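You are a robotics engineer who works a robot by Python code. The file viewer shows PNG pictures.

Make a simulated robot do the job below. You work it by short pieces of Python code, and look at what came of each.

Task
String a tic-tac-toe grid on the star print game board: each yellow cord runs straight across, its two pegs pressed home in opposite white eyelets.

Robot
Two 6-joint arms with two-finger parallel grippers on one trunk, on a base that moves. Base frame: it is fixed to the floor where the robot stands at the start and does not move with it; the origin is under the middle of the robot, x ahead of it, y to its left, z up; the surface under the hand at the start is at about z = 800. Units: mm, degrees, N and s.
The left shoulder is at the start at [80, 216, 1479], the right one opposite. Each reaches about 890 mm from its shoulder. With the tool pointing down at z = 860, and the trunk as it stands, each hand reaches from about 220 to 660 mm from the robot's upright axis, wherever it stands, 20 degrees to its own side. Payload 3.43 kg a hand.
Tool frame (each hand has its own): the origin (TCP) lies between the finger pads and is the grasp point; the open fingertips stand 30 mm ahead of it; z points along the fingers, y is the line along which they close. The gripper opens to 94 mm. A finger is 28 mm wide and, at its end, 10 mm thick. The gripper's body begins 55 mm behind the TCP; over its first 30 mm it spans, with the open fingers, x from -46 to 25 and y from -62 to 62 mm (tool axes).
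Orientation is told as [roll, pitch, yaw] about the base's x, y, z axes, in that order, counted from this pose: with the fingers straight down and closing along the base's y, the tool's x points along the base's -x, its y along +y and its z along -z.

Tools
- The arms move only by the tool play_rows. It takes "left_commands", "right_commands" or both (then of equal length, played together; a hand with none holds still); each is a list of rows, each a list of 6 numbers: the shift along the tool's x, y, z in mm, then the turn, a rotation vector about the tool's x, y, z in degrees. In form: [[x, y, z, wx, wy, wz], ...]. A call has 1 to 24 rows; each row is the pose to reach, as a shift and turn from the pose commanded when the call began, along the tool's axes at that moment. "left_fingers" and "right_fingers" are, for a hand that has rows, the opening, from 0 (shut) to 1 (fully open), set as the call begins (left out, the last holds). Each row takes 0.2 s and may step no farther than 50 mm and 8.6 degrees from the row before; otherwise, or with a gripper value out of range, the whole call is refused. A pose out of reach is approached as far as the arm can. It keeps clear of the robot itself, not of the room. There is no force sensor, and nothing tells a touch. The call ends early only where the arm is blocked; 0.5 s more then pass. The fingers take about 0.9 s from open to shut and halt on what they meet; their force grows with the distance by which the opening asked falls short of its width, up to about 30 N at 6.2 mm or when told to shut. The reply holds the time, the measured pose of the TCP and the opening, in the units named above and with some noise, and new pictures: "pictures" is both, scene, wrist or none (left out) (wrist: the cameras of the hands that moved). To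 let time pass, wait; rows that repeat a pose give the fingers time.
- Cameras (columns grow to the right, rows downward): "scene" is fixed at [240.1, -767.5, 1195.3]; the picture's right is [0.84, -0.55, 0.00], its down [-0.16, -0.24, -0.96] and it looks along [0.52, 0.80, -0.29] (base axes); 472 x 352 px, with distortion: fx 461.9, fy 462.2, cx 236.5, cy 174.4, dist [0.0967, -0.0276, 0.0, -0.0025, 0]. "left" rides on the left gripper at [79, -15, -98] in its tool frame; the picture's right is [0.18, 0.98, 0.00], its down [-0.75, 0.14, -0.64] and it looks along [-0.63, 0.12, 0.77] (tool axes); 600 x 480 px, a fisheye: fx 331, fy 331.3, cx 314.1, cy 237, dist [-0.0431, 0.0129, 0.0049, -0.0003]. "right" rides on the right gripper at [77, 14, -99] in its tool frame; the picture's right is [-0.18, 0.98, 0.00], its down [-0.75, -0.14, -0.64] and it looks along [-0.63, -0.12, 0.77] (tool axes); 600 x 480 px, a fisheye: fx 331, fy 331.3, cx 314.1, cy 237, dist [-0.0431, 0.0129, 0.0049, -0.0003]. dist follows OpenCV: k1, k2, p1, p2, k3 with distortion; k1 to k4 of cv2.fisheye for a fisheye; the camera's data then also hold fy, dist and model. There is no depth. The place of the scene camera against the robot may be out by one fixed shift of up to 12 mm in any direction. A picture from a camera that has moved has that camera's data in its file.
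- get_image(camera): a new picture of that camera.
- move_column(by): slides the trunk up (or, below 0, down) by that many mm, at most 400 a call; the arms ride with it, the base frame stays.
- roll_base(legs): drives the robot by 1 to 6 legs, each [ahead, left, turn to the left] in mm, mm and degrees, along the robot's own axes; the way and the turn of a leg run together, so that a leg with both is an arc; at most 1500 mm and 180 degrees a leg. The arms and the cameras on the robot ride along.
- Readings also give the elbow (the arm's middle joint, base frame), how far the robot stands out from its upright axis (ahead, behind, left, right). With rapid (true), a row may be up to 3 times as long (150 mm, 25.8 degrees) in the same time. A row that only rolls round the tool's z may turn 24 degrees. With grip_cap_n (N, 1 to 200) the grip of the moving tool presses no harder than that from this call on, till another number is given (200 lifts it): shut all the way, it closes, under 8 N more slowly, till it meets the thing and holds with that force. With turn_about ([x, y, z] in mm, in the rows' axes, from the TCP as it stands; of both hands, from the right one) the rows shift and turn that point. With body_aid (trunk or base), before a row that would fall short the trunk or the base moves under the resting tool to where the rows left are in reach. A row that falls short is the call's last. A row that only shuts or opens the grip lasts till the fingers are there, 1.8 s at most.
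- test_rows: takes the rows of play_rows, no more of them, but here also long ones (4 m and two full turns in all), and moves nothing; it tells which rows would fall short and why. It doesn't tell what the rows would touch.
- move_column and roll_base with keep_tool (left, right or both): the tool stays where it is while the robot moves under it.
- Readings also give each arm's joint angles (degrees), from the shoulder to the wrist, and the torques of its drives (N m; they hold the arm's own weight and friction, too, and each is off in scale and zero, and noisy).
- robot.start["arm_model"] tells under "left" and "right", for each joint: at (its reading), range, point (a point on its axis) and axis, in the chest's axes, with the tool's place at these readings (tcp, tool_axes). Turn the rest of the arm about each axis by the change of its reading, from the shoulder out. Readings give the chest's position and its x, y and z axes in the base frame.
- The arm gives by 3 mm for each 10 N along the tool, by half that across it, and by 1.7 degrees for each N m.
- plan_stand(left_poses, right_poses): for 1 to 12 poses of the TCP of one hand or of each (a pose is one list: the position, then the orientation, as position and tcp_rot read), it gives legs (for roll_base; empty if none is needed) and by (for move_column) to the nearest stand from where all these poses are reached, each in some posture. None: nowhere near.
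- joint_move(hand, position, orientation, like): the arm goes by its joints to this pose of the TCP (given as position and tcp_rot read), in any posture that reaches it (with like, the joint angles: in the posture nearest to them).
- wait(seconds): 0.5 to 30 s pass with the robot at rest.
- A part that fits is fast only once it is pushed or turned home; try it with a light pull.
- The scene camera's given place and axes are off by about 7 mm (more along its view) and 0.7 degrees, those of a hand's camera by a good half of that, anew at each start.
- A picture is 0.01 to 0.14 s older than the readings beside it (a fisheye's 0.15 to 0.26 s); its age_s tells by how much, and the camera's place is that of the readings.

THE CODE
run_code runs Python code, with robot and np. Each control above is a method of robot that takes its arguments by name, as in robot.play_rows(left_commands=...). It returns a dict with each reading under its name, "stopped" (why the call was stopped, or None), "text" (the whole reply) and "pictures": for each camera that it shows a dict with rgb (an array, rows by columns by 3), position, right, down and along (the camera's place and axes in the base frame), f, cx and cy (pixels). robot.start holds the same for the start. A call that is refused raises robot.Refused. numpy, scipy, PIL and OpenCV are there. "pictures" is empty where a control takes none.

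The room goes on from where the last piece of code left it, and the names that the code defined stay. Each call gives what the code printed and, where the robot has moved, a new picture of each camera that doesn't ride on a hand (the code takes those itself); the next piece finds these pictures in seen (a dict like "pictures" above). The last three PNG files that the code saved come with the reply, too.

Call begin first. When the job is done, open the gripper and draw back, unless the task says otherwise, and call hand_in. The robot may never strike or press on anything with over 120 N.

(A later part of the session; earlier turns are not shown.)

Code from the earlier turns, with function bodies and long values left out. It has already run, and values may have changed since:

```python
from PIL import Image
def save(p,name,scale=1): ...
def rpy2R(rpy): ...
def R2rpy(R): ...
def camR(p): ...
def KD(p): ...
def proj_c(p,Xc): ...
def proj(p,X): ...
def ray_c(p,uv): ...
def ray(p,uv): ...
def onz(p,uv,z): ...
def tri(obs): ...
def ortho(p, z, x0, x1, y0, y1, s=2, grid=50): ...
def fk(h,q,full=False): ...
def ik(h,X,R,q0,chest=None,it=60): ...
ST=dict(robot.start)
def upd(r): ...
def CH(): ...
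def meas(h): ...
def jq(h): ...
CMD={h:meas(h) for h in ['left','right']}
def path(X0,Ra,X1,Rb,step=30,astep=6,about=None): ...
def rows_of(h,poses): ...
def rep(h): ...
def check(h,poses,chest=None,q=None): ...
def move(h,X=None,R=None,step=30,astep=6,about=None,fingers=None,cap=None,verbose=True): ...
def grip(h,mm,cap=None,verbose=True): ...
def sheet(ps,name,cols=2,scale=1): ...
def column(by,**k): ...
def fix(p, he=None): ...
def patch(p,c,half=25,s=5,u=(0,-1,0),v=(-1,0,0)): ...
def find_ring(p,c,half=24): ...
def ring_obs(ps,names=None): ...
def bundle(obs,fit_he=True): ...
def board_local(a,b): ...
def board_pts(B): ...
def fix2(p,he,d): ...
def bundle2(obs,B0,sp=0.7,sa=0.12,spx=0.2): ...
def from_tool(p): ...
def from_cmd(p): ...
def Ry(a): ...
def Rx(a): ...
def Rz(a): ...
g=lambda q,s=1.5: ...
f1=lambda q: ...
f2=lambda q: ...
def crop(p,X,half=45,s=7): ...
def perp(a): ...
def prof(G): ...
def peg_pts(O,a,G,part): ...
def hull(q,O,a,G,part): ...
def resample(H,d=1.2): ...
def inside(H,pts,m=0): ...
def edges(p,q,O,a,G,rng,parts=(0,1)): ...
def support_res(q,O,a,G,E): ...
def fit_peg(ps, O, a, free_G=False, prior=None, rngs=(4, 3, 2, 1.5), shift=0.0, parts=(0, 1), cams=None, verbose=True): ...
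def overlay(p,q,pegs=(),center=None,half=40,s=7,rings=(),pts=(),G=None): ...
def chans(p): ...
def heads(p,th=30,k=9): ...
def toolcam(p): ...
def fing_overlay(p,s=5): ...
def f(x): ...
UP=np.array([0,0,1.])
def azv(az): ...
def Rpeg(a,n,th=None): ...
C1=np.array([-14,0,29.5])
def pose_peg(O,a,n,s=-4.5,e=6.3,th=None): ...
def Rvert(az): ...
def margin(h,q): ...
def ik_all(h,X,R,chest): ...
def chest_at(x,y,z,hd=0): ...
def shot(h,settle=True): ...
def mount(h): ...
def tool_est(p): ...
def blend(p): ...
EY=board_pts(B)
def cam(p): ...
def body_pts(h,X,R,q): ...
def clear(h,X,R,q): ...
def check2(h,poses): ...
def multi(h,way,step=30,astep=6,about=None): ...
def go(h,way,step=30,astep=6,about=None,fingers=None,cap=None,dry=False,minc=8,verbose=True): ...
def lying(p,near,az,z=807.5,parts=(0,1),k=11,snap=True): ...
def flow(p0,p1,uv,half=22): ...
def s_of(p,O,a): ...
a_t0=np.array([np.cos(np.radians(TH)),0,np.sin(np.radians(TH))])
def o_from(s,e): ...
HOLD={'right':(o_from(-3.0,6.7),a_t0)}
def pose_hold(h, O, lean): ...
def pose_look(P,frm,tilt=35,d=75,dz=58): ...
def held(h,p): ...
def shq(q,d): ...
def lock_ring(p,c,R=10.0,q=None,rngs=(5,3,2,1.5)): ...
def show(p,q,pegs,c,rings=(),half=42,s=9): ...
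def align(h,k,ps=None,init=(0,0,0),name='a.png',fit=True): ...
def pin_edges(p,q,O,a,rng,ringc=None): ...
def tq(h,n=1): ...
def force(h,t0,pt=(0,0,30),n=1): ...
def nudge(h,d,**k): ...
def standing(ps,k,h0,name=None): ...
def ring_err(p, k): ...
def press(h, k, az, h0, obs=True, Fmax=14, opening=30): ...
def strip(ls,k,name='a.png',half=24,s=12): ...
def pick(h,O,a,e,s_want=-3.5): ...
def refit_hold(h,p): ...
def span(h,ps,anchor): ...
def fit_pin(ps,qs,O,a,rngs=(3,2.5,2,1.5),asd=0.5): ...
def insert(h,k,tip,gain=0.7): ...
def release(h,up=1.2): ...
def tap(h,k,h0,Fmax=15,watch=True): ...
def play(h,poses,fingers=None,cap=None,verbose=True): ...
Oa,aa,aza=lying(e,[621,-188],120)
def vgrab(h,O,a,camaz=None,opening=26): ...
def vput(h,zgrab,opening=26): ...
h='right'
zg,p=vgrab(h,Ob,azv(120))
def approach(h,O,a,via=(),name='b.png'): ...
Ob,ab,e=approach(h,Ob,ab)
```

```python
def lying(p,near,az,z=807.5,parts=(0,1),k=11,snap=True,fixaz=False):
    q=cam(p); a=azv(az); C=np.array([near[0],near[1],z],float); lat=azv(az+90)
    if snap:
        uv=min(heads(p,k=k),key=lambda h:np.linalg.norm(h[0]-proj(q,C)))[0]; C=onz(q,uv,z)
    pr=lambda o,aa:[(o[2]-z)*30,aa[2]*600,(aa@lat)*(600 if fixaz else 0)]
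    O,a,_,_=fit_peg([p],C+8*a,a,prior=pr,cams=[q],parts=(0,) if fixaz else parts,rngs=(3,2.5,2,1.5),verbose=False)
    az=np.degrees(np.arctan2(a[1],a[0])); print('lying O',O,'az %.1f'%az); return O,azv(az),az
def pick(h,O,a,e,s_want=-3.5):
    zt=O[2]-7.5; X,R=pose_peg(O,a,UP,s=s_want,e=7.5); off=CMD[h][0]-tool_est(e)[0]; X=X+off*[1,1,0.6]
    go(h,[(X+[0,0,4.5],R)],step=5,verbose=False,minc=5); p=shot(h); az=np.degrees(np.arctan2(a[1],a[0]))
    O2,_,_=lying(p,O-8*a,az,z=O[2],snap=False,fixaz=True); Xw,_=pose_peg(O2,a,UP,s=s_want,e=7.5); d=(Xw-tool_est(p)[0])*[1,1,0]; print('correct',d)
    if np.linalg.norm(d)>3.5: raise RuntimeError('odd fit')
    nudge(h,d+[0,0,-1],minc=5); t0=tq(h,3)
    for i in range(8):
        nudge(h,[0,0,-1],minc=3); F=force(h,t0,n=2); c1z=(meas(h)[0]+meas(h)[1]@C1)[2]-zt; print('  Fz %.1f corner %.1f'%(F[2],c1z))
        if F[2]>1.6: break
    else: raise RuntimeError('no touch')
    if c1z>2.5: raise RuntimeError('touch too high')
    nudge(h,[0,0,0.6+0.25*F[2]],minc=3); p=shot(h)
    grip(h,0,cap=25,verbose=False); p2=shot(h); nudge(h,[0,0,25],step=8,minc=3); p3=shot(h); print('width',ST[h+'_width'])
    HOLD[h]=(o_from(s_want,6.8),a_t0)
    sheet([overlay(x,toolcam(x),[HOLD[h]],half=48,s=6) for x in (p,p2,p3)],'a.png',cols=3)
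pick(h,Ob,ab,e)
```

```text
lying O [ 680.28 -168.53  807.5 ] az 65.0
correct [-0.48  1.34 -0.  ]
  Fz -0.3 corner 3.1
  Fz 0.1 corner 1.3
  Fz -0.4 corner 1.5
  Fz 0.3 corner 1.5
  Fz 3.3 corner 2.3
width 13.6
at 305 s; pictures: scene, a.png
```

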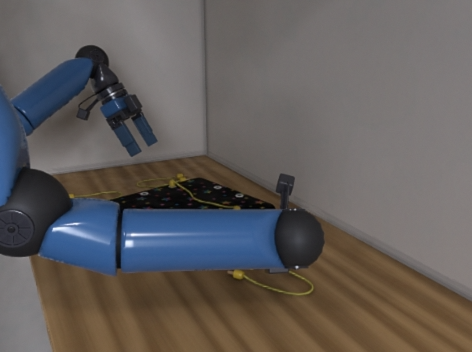

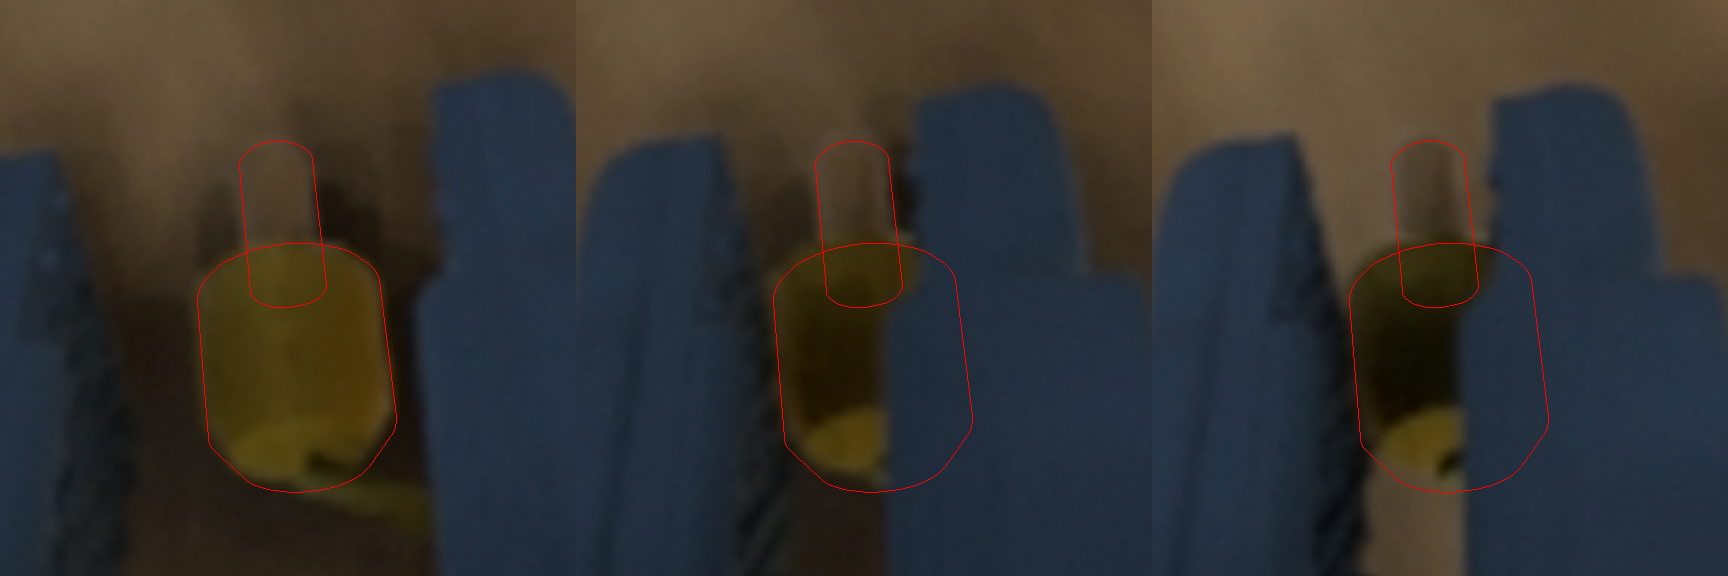

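```python
HOLD[h]=(HOLD[h][0]+0.6*a_t0,a_t0)
Xc,Rc=CMD[h]
way=[(Xc+[0,0,30],Rc),pose_hold(h,[675,-140,880],150),pose_hold(h,EY['R1']+[0,-20,45],222),pose_hold(h,EY['R1']+[1.5,0.5,18],222)]
wl=[pose_look(EY['R1'],108,30,d=135,dz=85),pose_look(EY['R1'],108,33,d=85,dz=60)]
if go(h,way,dry=True,about=HOLD[h][0]) and go('left',wl,dry=True):
    go(h,way[:-1],about=HOLD[h][0],step=22); go('left',wl); go(h,way[-1:],step=10); tip,a_,ps=align(h,'R1')
```

```text
right {'q': [-14, 7, 101, 13, -83, -27], 'err': 0.0, 'margin': 14.4, 'jump': 6, 'table': 65, 'board': 78, 'wall': 171, 'side': 542}
left {'q': [-10, 10, 98, 29, -91, -57], 'err': 0.0, 'margin': 12.3, 'jump': 5, 'table': 103, 'board': 74, 'wall': 238, 'side': 173}
right t 313.2 pos [638.8 -48.  902.9] rpy [0.2, -28.0, 42.2] err [-2.24 -0.58  1.81] aerr [0.13 0.12 0.29] w 13.6 q [-11   6 106  14 -89 -28]
left t 315.6 pos [629.2  67.8 889.8] rpy [-0.2, -32.8, -71.8] err [-0.    1.39  0.9 ] aerr [0.14 0.22 0.09] w 93.2 q [-10  10  98  29 -91 -57]
right t 316.8 pos [640.3 -26.6 875.1] rpy [0.0, -28.0, 42.1] err [-2.24  0.32  1.01] aerr [-0.   0.   0.1] w 13.6 q [-14   6 102  13 -83 -27]
 ring shift [ 0.17 -0.86] 58
 ring shift [-0.28 -1.16] 72
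tip rel. eyelet [0.45 0.41 6.41] axis [0.002, 0.0, -1.0] tilt 0.1 model tip [-0.31  0.39  6.85]
at 317 s; pictures: scene, a.png
```

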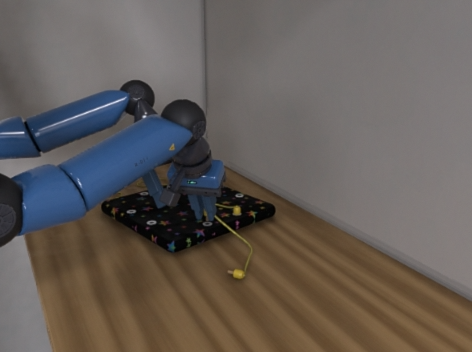

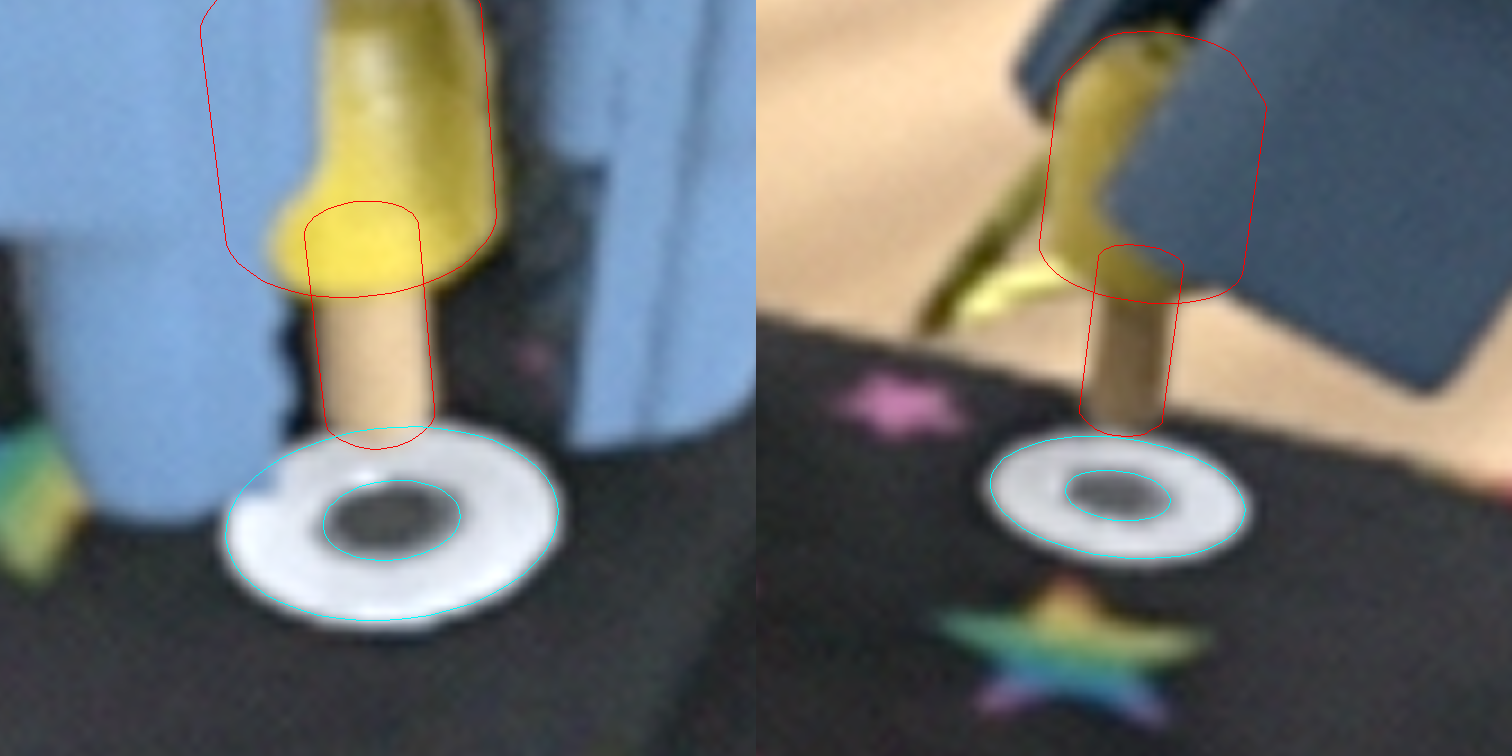

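```python
nudge(h,[-tip[0],-tip[1],2.8-tip[2]]); tip,a_,ps=align(h,'R1',name='b.png')
if np.hypot(tip[0],tip[1])<1.3 and 0.5<tip[2]<4.5: z,t0=insert(h,'R1',tip)
```

```text
ring shift [-1.36 -2.67] 45
 ring shift [-0.37 -1.22] 65
tip rel. eyelet [-0.04 -0.78  3.33] axis [-0.0, 0.002, -1.0] tilt 0.1 model tip [-0.4  -1.27  2.41]
tip z (asked) 1.4 F [ 0.18 -0.1  -0.  ]
tip z (asked) -0.1 F [ 0.13  0.01 -0.06]
tip z (asked) -1.6 F [ 0.68  0.34 -0.51]
tip z (asked) -3.1 F [0.12 0.39 1.22]
tip z (asked) -4.6 F [ 0.11 -0.35  0.69]
tip z (asked) -6.1 F [ 1.7  -1.33  0.6 ]
tip z (asked) -7.6 F [ 0.69 -3.6   4.13]
tip z (asked) -9.1 F [ 1.94 -1.94  3.57]
tip z (asked) -10.6 F [ 1.7  -2.36  6.67]
tip z (asked) -12.1 F [ 0.9  -2.57 10.66]
at 330 s; pictures: scene, b.png, a.png
```

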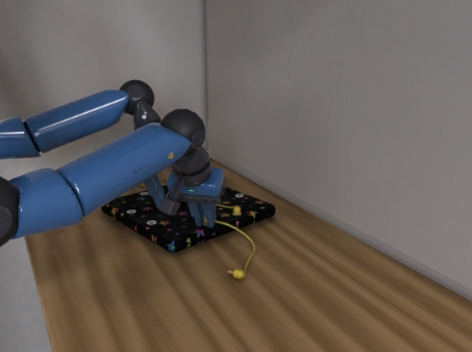

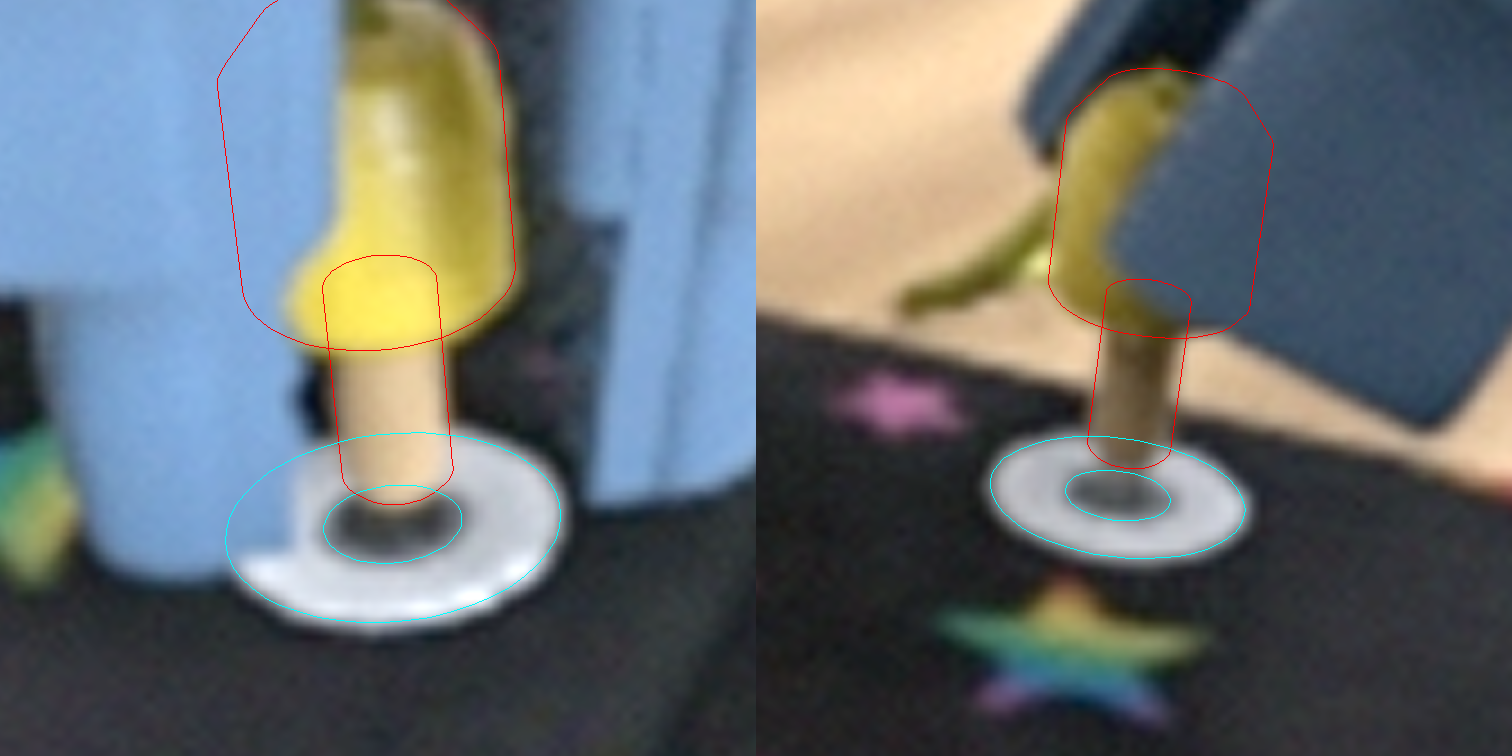

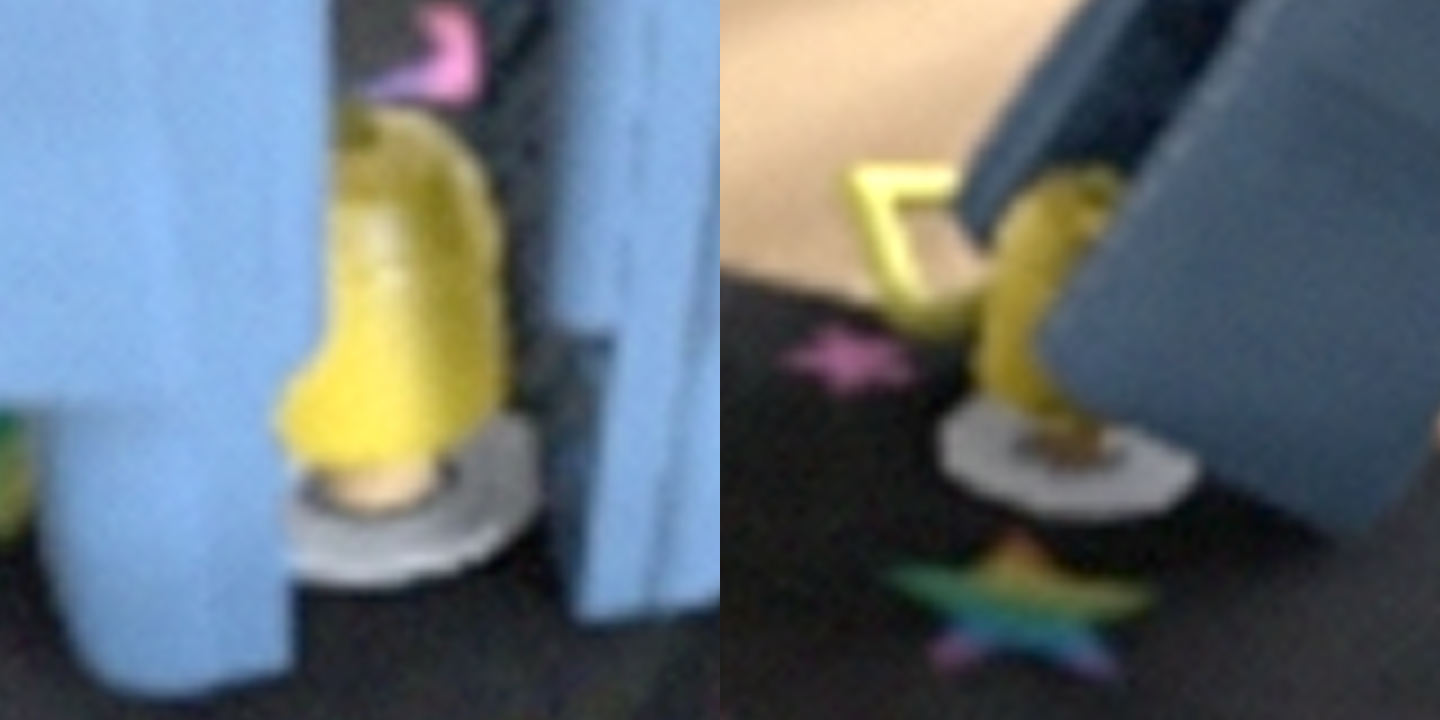

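```python
release(h,2.8)
go('left',[pose_look(EY['R1'],108,38,d=115,dz=58)])
e=shot('right'); o=shot('left',False); Os,as_=standing([e,o],'R1',5,'b.png'); h0=(Os-EY['R1'])[2]
if 2<h0<8:
    go(h,[(EY['R1']+[1.5,0,70],Rvert(-70))],fingers=40/94); tap(h,'R1',h0)
```

```text
left t 333.4 pos [619.4  96.2 887.6] rpy [0.2, -38.0, -72.0] err [-0.53  1.26  0.7 ] aerr [ 0.05 -0.15  0.12] w 93.2 q [ -4   6 101  34 -90 -62]
R1 shoulder rel. eyelet [ 0.06 -0.05  4.73] tilt 0.4
right t 337.0 pos [656.6 -14.4 900. ] rpy [0.1, 0.2, 110.0] err [-0.37  0.03  1.1 ] aerr [-0.22  0.03 -0.  ] w 40.5 q [ -20   24   85    0 -109  -90]
centre [ 0.41 -0.05 70.77] 34
 down 2 F [ 0.    0.17 -0.75] tcp over ring 51.8
 down 4 F [0.02 0.42 0.01] tcp over ring 50.4
 down 6 F [0.17 0.69 3.83] tcp over ring 50.3
 down 8 F [-0.32  0.25  5.46] tcp over ring 47.9
 down 10 F [-0.07  0.17  4.33] tcp over ring 45.6
 down 12 F [ 1.4  -0.23  6.74] tcp over ring 45.3
 down 14 F [0.31 0.75 9.2 ] tcp over ring 45.2
 down 16 F [-1.19  0.46 14.1 ] tcp over ring 45.1
 down 18 F [ 0.51 -1.27 16.45] tcp over ring 45.1
at 351 s; pictures: scene, b.png, a.png
```

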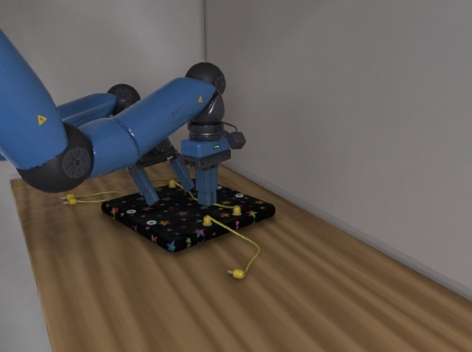

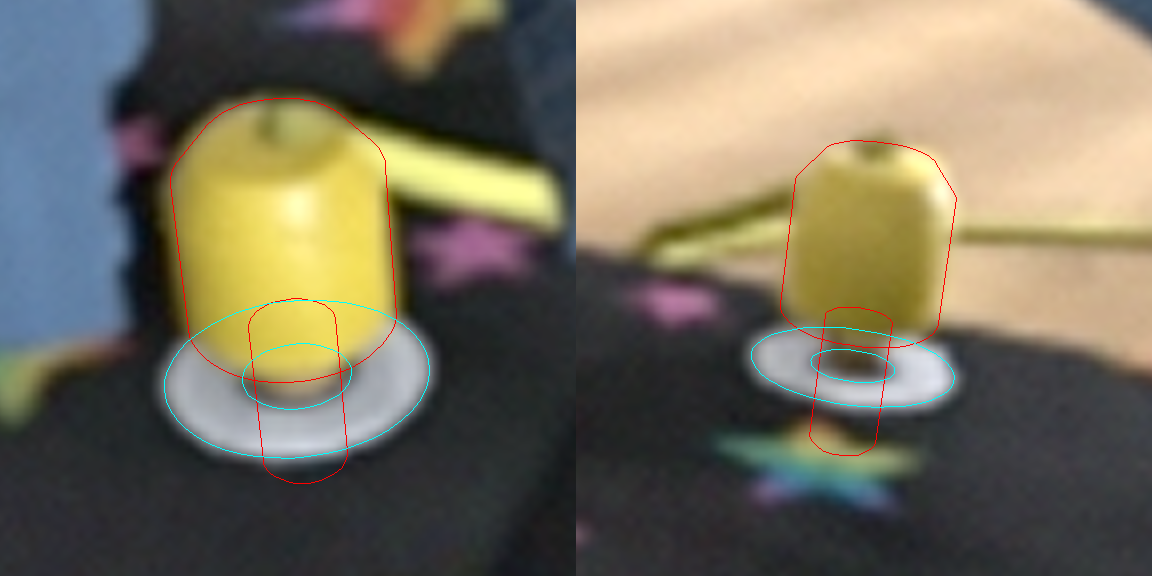

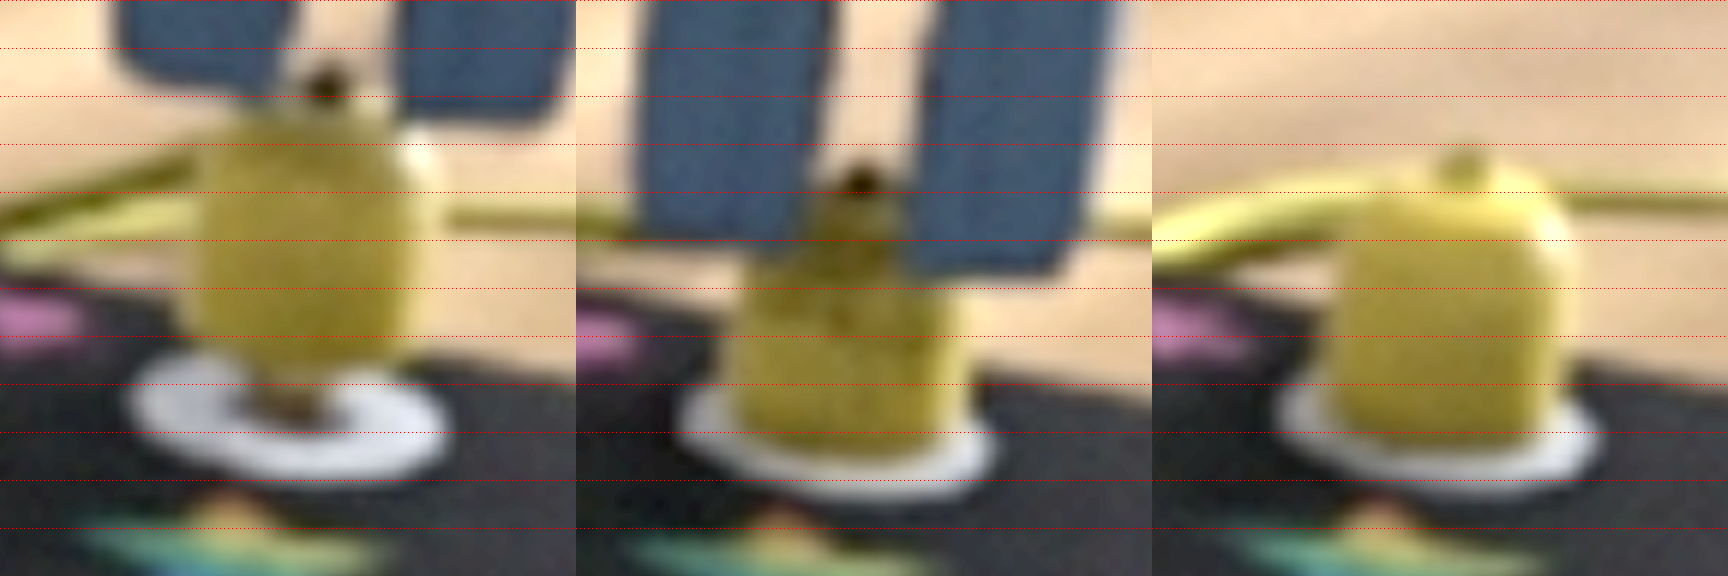

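```python
go('left',[(np.array([620,290,945.]),rpy2R([0,-30,-45]))])
go(h,[(np.array([640,-120,900.]),Ry(-10)@Rvert(200)),(np.array([625,-185,890.]),Ry(-3)@Rvert(125))],fingers=80/94); e=shot(h); save(e,'a.png',1.5)
print([(np.round(x[0]).tolist(),onz(cam(e),x[0],807.5).round(1).tolist()) for x in heads(e)])
```

```text
left t 353.2 pos [619.8 291.1 945.7] rpy [-0.1, -30.1, -44.7] err [-0.2  1.1  0.7] aerr [-0.13 -0.01  0.25] w 93.2 q [  19    7  113   28 -104  -53]
right t 359.9 pos [ 623.6 -186.4  891. ] rpy [2.4, -1.8, -55.1] err [-1.4 -1.4  1. ] aerr [-0.1   0.   -0.06] w 79.8 q [   0   13  101    0 -111   55]
[([301.0, 141.0], [620.0, -188.1, 807.5])]
at 360 s; pictures: scene, a.png
```

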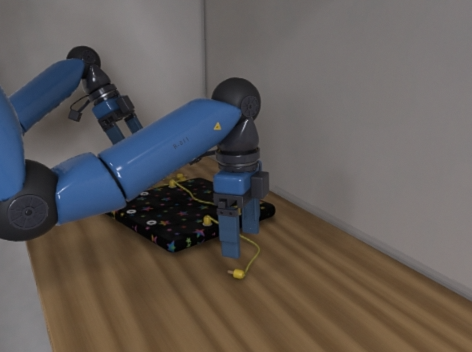

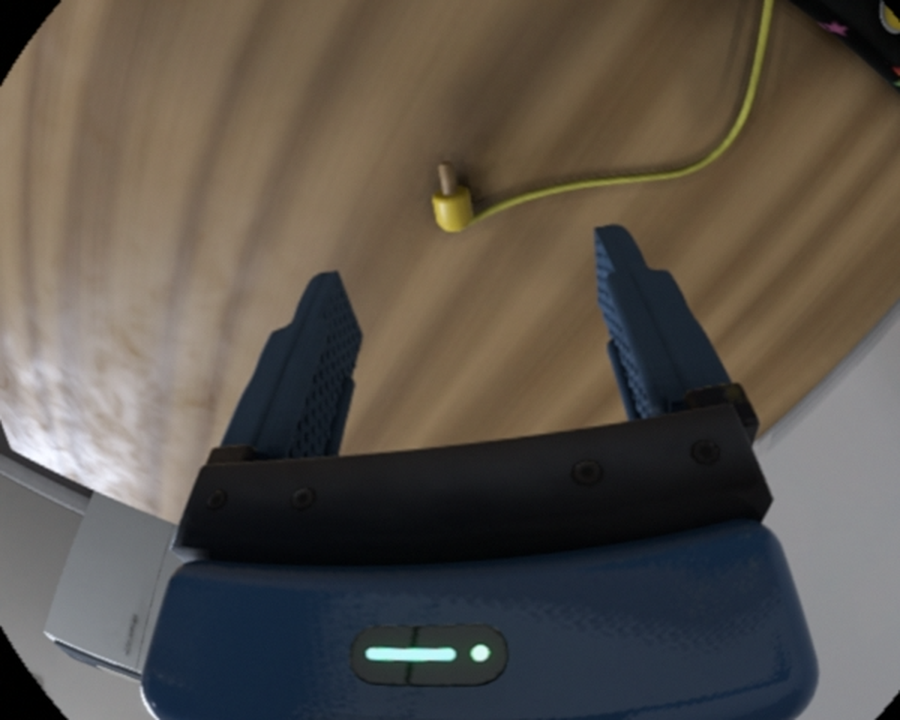

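```python
def vgrab(h,O,a,camaz=None,opening=26,sc=-6):
    az=np.degrees(np.arctan2(a[1],a[0])); R=Rvert(az if camaz is None else camaz); C=O+sc*a; zt=O[2]-7.5
    go(h,[(np.r_[C[:2],zt+30+22],R)],step=15,fingers=opening/94,cap=200,verbose=False); p=shot(h)
    O2,_,_=lying(p,O-8*a,az,z=O[2],snap=False,fixaz=True); d=np.r_[(O2+sc*a)[:2],zt+29.5+2.2]-tool_est(p)[0]; print('move',d)
    if np.hypot(d[0],d[1])>5: raise RuntimeError('odd fit')
    t0=tq(h,2); nudge(h,d+[0,0,3],step=8); nudge(h,[0,0,-3]); F=force(h,t0,n=2); print('F',F,'tip over table %.1f'%(meas(h)[0][2]-29.5-zt))
    p=shot(h,False); grip(h,0,cap=15,verbose=False); print('width',ST[h+'_width']); return CMD[h][0][2],p
Oa,aa,aza=lying(e,[620,-188],120)
zg,p=vgrab(h,Oa,aa,sc=6); nudge(h,[0,0,6]); p2=shot(h)
sheet([crop(x,[322,200],70,5)[0] for x in (p,p2)],'b.png')
way=[(np.array([625,-200,zg+6]),Rvert(200)),(np.array([660,-225,zg+6]),Rvert(260)),(np.array([705,-225,zg+6]),Rvert(312))]
if go(h,way,dry=True) and 11<ST['right_width']<16:
    go(h,way,step=15); vput(h,zg); go(h,[(np.array([680,-200,895.]),Ry(-5)@Rvert(312))],fingers=80/94); e=shot(h); save(e,'a.png',1.5)
```

```text
lying O [ 615.07 -179.9   807.5 ] az 120.1
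lying O [ 614.69 -179.98  807.5 ] az 120.1
move [  0.47   0.73 -21.97]
F [ 0.21  0.18 -0.12] tip over table 2.4
width 14.0
right {'q': [4, 27, 70, 0, -96, -136], 'err': 0.0, 'margin': 11.2, 'jump': 6, 'table': 91, 'board': 92, 'wall': 120, 'side': 649}
right t 374.9 pos [ 704.5 -225.3  838.4] rpy [0.3, -0.1, 131.9] err [-0.5  -0.3   2.37] aerr [-0.13  0.29 -0.1 ] w 14.0 q [   4   27   70    0  -97 -136]
right t 378.7 pos [ 680.1 -200.2  896.5] rpy [-3.7, 3.0, 131.7] err [ 0.1 -0.2  1.5] aerr [ 0.24  0.24 -0.19] w 80.0 q [   2   20   90    0 -106 -134]
at 379 s; pictures: scene, b.png, a.png
```

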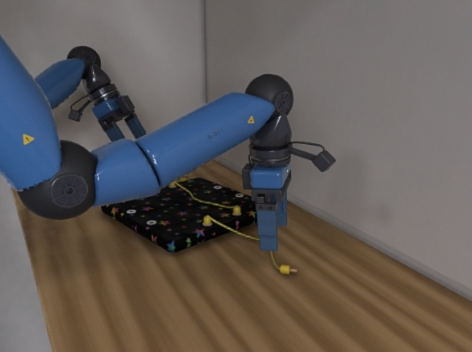

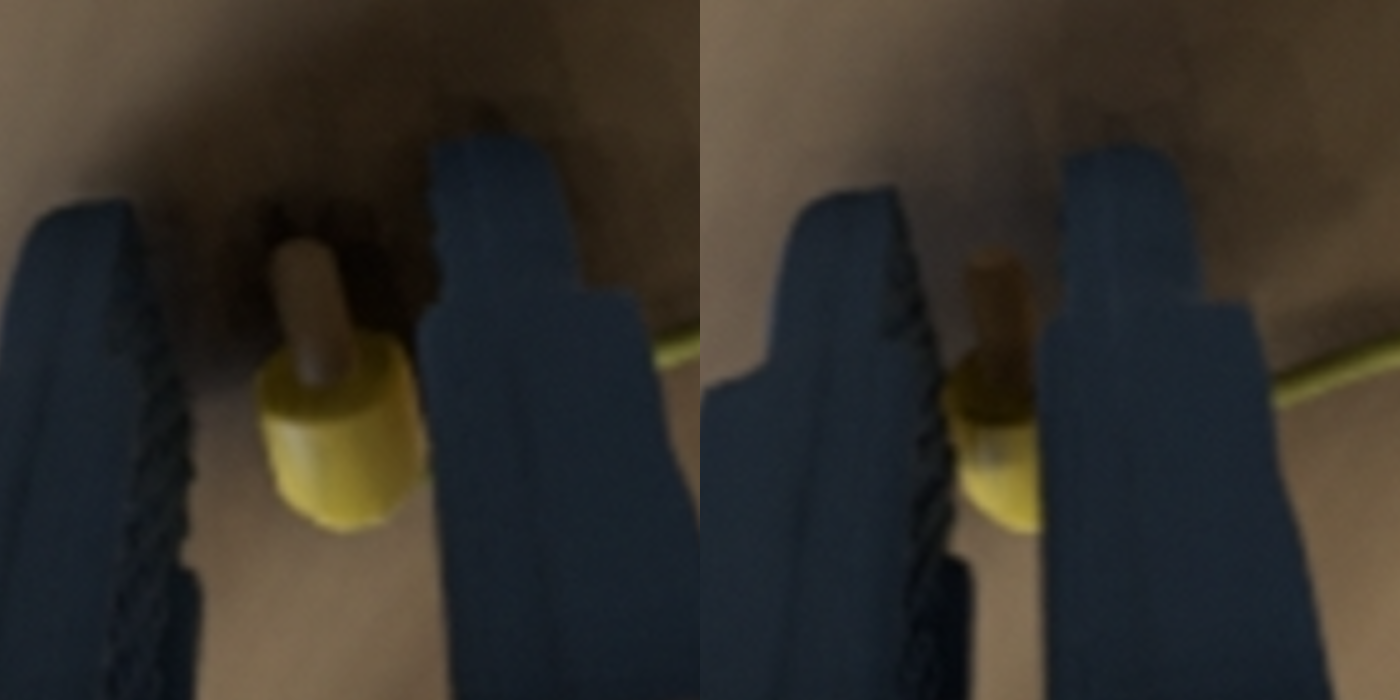

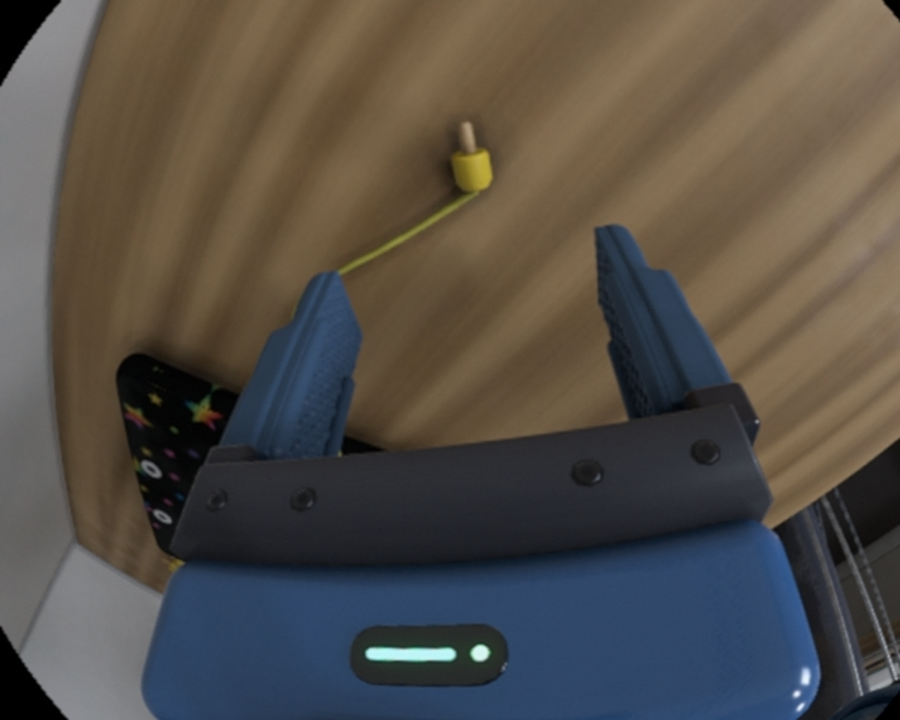

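```python
Oa,aa,aza=lying(e,[697,-216],-48)
Oa,aa,e=approach(h,Oa,aa); pick(h,Oa,aa,e)
```

```text
lying O [ 700.65 -220.86  807.5 ] az -48.1
right {'q': [-18, 6, 78, -62, -66, -96], 'err': 0.0, 'margin': 12.8, 'jump': 7, 'table': 13, 'board': 34, 'wall': 164, 'side': 582}
right t 382.4 pos [ 680.3 -202.9  882.9] rpy [0.3, 61.9, 132.3] err [-2.09 -2.36  0.49] aerr [-0.02  0.17  0.09] w 26.5 q [ -18    5   90  -58  -71 -106]
right t 383.6 pos [ 680.8 -202.5  843.7] rpy [0.3, 61.9, 132.3] err [-1.59 -1.96  2.29] aerr [-0.02  0.17  0.09] w 26.5 q [-18   6  82 -61 -67 -99]
lying O [ 699.58 -221.86  807.5 ] az -47.5
lying O [ 700.05 -221.83  807.5 ] az -47.5
correct [ 1.01  0.48 -0.  ]
  Fz -0.0 corner 2.4
  Fz 0.0 corner 1.2
  Fz -0.4 corner 0.1
  Fz 2.5 corner -0.2
width 13.5
at 396 s; pictures: scene, b.png, a.png
```

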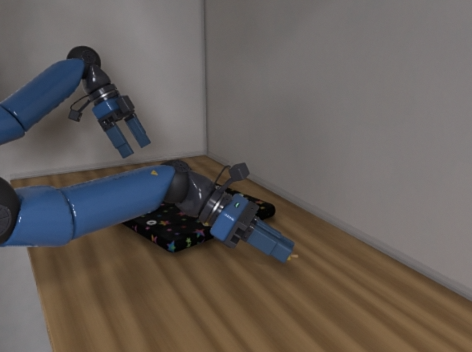

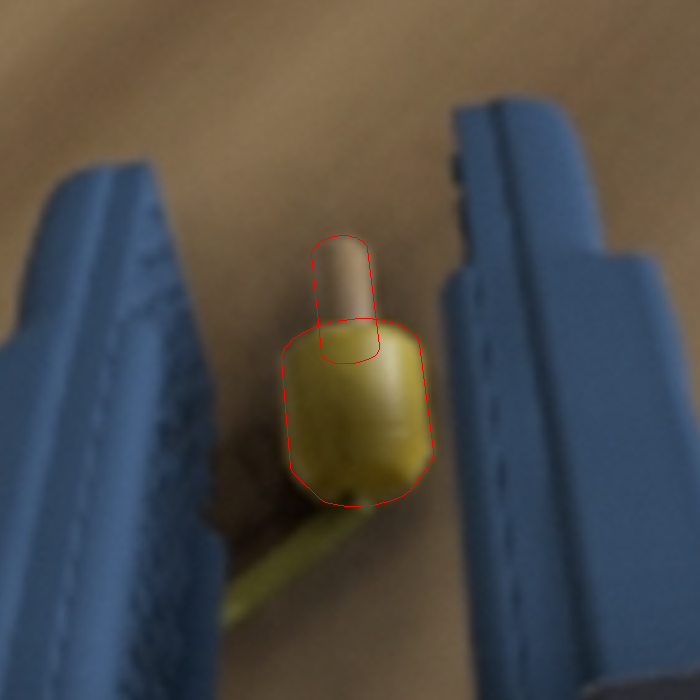

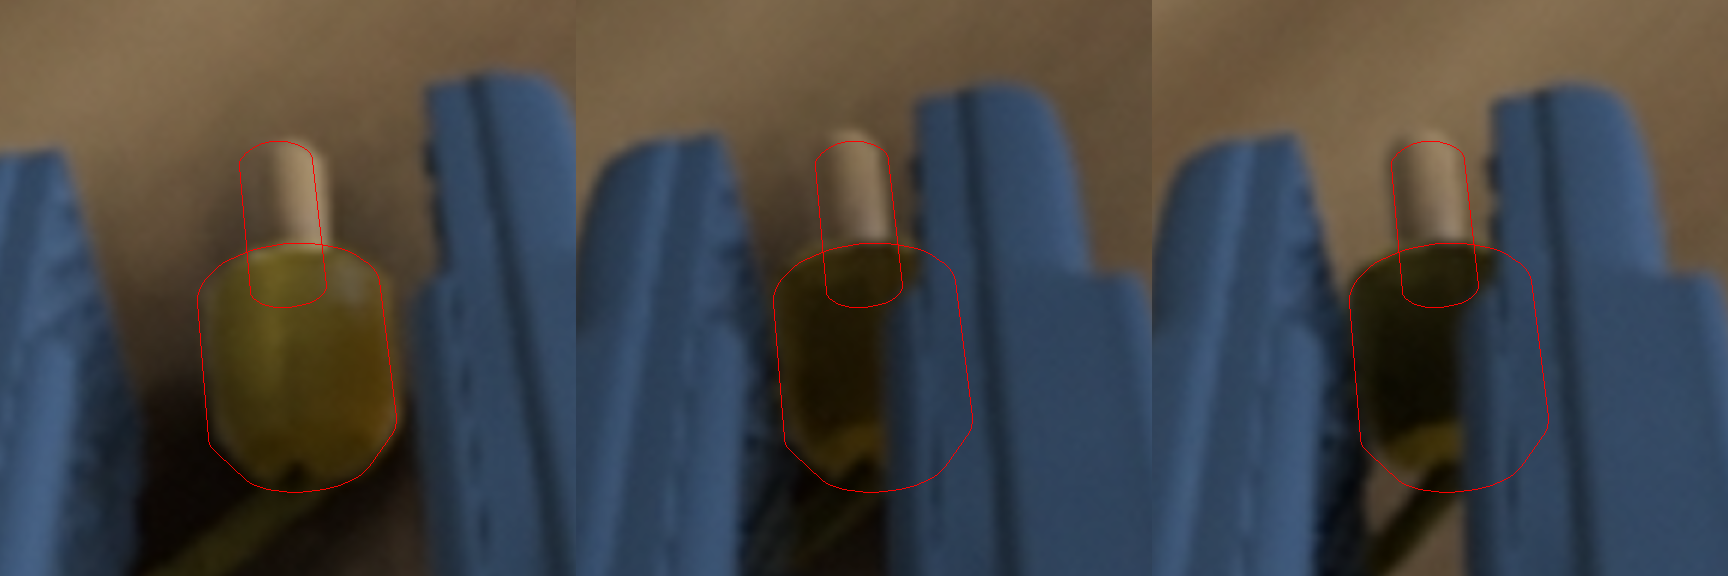

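```python
HOLD[h]=(HOLD[h][0]+0.6*a_t0,a_t0)
Xc,Rc=CMD[h]
way=[(Xc+[-5,10,40],Rc),pose_hold(h,[655,-135,920],240),pose_hold(h,[625,-20,975],200),pose_hold(h,[612,100,945],182),pose_hold(h,EY['L1']+[3,-20,40],174)]
print(span(h,multi(h,way,about=HOLD[h][0]),'R1'))
wl=[pose_look(EY['L1'],95,33,d=130,dz=62)]; wl2=[pose_look(EY['L1'],95,33,d=92,dz=52)]
ok=go(h,way,dry=True,about=HOLD[h][0]); ok2=go('left',wl+wl2,dry=True)
if not ok2:
    wl=[pose_look(EY['L1'],105,33,d=130,dz=62)]; wl2=[pose_look(EY['L1'],105,33,d=92,dz=52)]; ok2=go('left',wl+wl2,dry=True)
if ok and ok2:
    go('left',wl); go(h,way,about=HOLD[h][0],step=20); e=shot(h); go('left',wl2); o=shot('left')
    sheet([np.ascontiguousarray(x['rgb'][::-1,::-1]) for x in (e,o)],'a.png',scale=1.5)
```

```text
223.29890177242217
right {'q': [-52, 26, 77, -23, -88, 56], 'err': 0.0, 'margin': 7.0, 'jump': 8, 'table': 56, 'board': 57, 'wall': 195, 'side': 304}
left {'q': [24, 15, 89, 34, -112, -98], 'err': 1.8, 'margin': 0.0, 'jump': 7, 'table': 95, 'board': 134, 'wall': 277, 'side': 49}
left {'q': [25, 10, 97, 35, -109, -89], 'err': 0.0, 'margin': 2.0, 'jump': 7, 'table': 95, 'board': 134, 'wall': 282, 'side': 60}
left t 397.2 pos [583.2 348.1 891.4] rpy [0.0, -33.3, -75.0] err [-0.5   0.01  0.5 ] aerr [-0.29 -0.08 -0.  ] w 93.2 q [  30   11   97   35 -113  -93]
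right t 407.0 pos [600.8 204.5 897.7] rpy [0.0, -28.2, -5.7] err [-0.24 -0.05  1.61] aerr [-0.02 -0.2   0.3 ] w 13.5 q [-52  26  78 -24 -88  55]
left t 408.3 pos [593.  312.5 881.8] rpy [-0.1, -33.0, -74.7] err [-0.53  1.11  0.9 ] aerr [-0.02  0.08  0.25] w 93.2 q [  25   10   97   35 -109  -89]
at 409 s; pictures: scene, a.png
```

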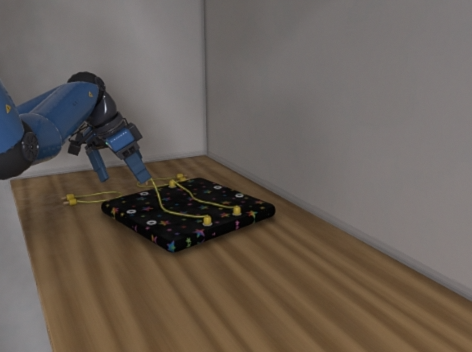

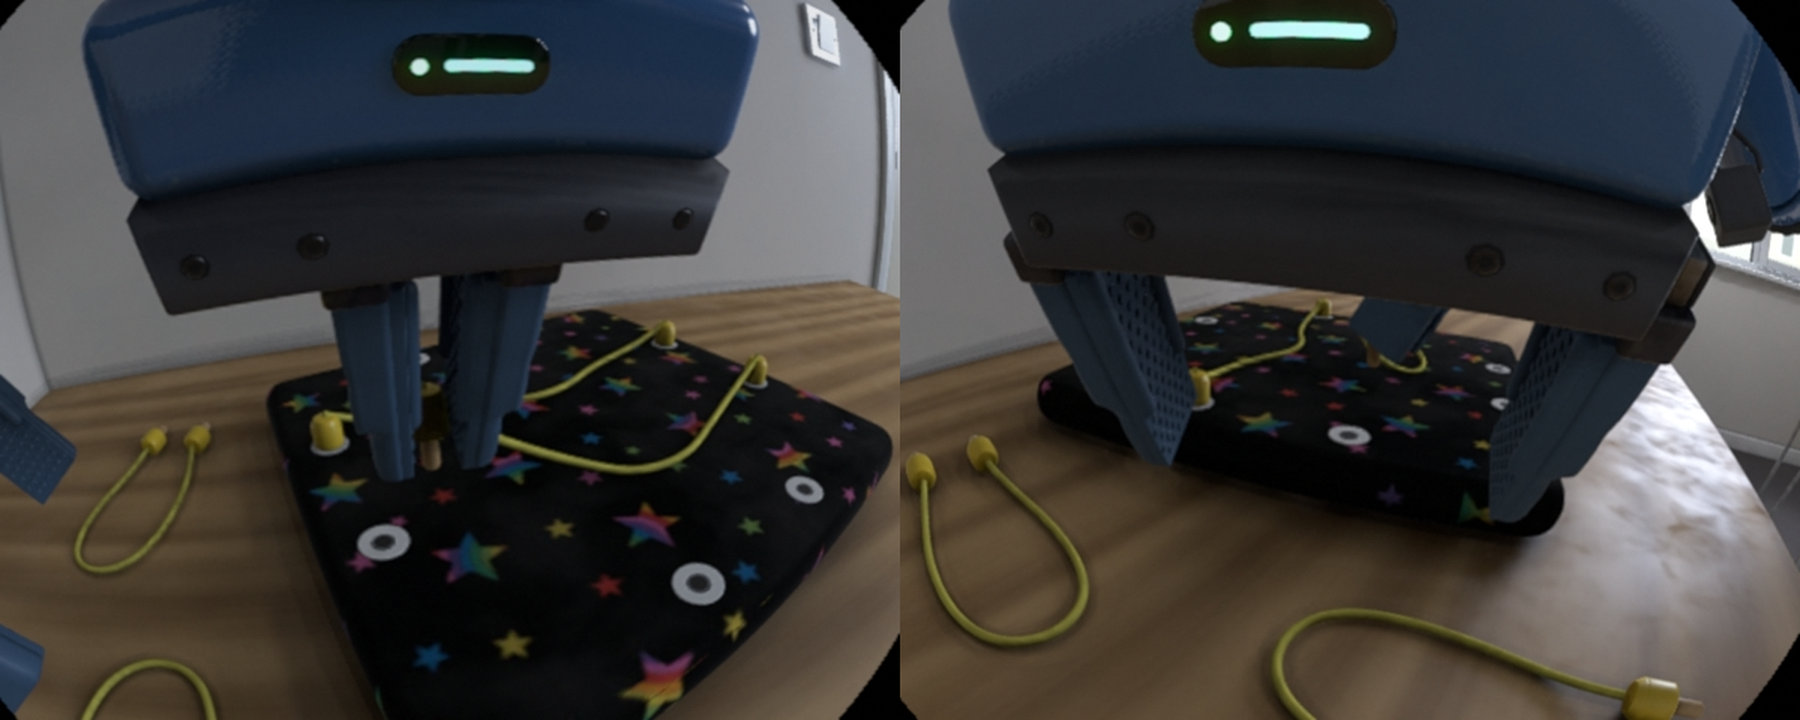

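```python
go(h,[pose_hold(h,EY['L1']+[1.5,0.5,18],174)],step=6); tip,a_,ps=align(h,'L1',name='b.png')
if np.hypot(tip[0],tip[1])<3.5 and 3<tip[2]<9:
    nudge(h,[-0.8*tip[0],-0.8*tip[1],3-tip[2]]); tip,a_,ps=align(h,'L1')
```

```text
right t 410.3 pos [600.  225.2 876. ] rpy [0.1, -28.2, -5.7] err [0.46 0.15 1.91] aerr [ 0.07 -0.21  0.35] w 13.5 q [-54  28  70 -24 -84  59]
 ring shift [0.64 0.51] 59
 ring shift [ 0.85 -0.96] 71
tip rel. eyelet [-0.58 -0.37  7.27] axis [0.002, 0.026, -1.0] tilt 1.5 model tip [1.6  0.06 6.73]
 ring shift [1.34 0.58] 38
 ring shift [ 0.87 -0.95] 60
tip rel. eyelet [-1.62  1.54  4.36] axis [0.0, -0.001, -1.0] tilt 0.1 model tip [1.15 0.57 2.31]
at 412 s; pictures: scene, b.png, a.png
```

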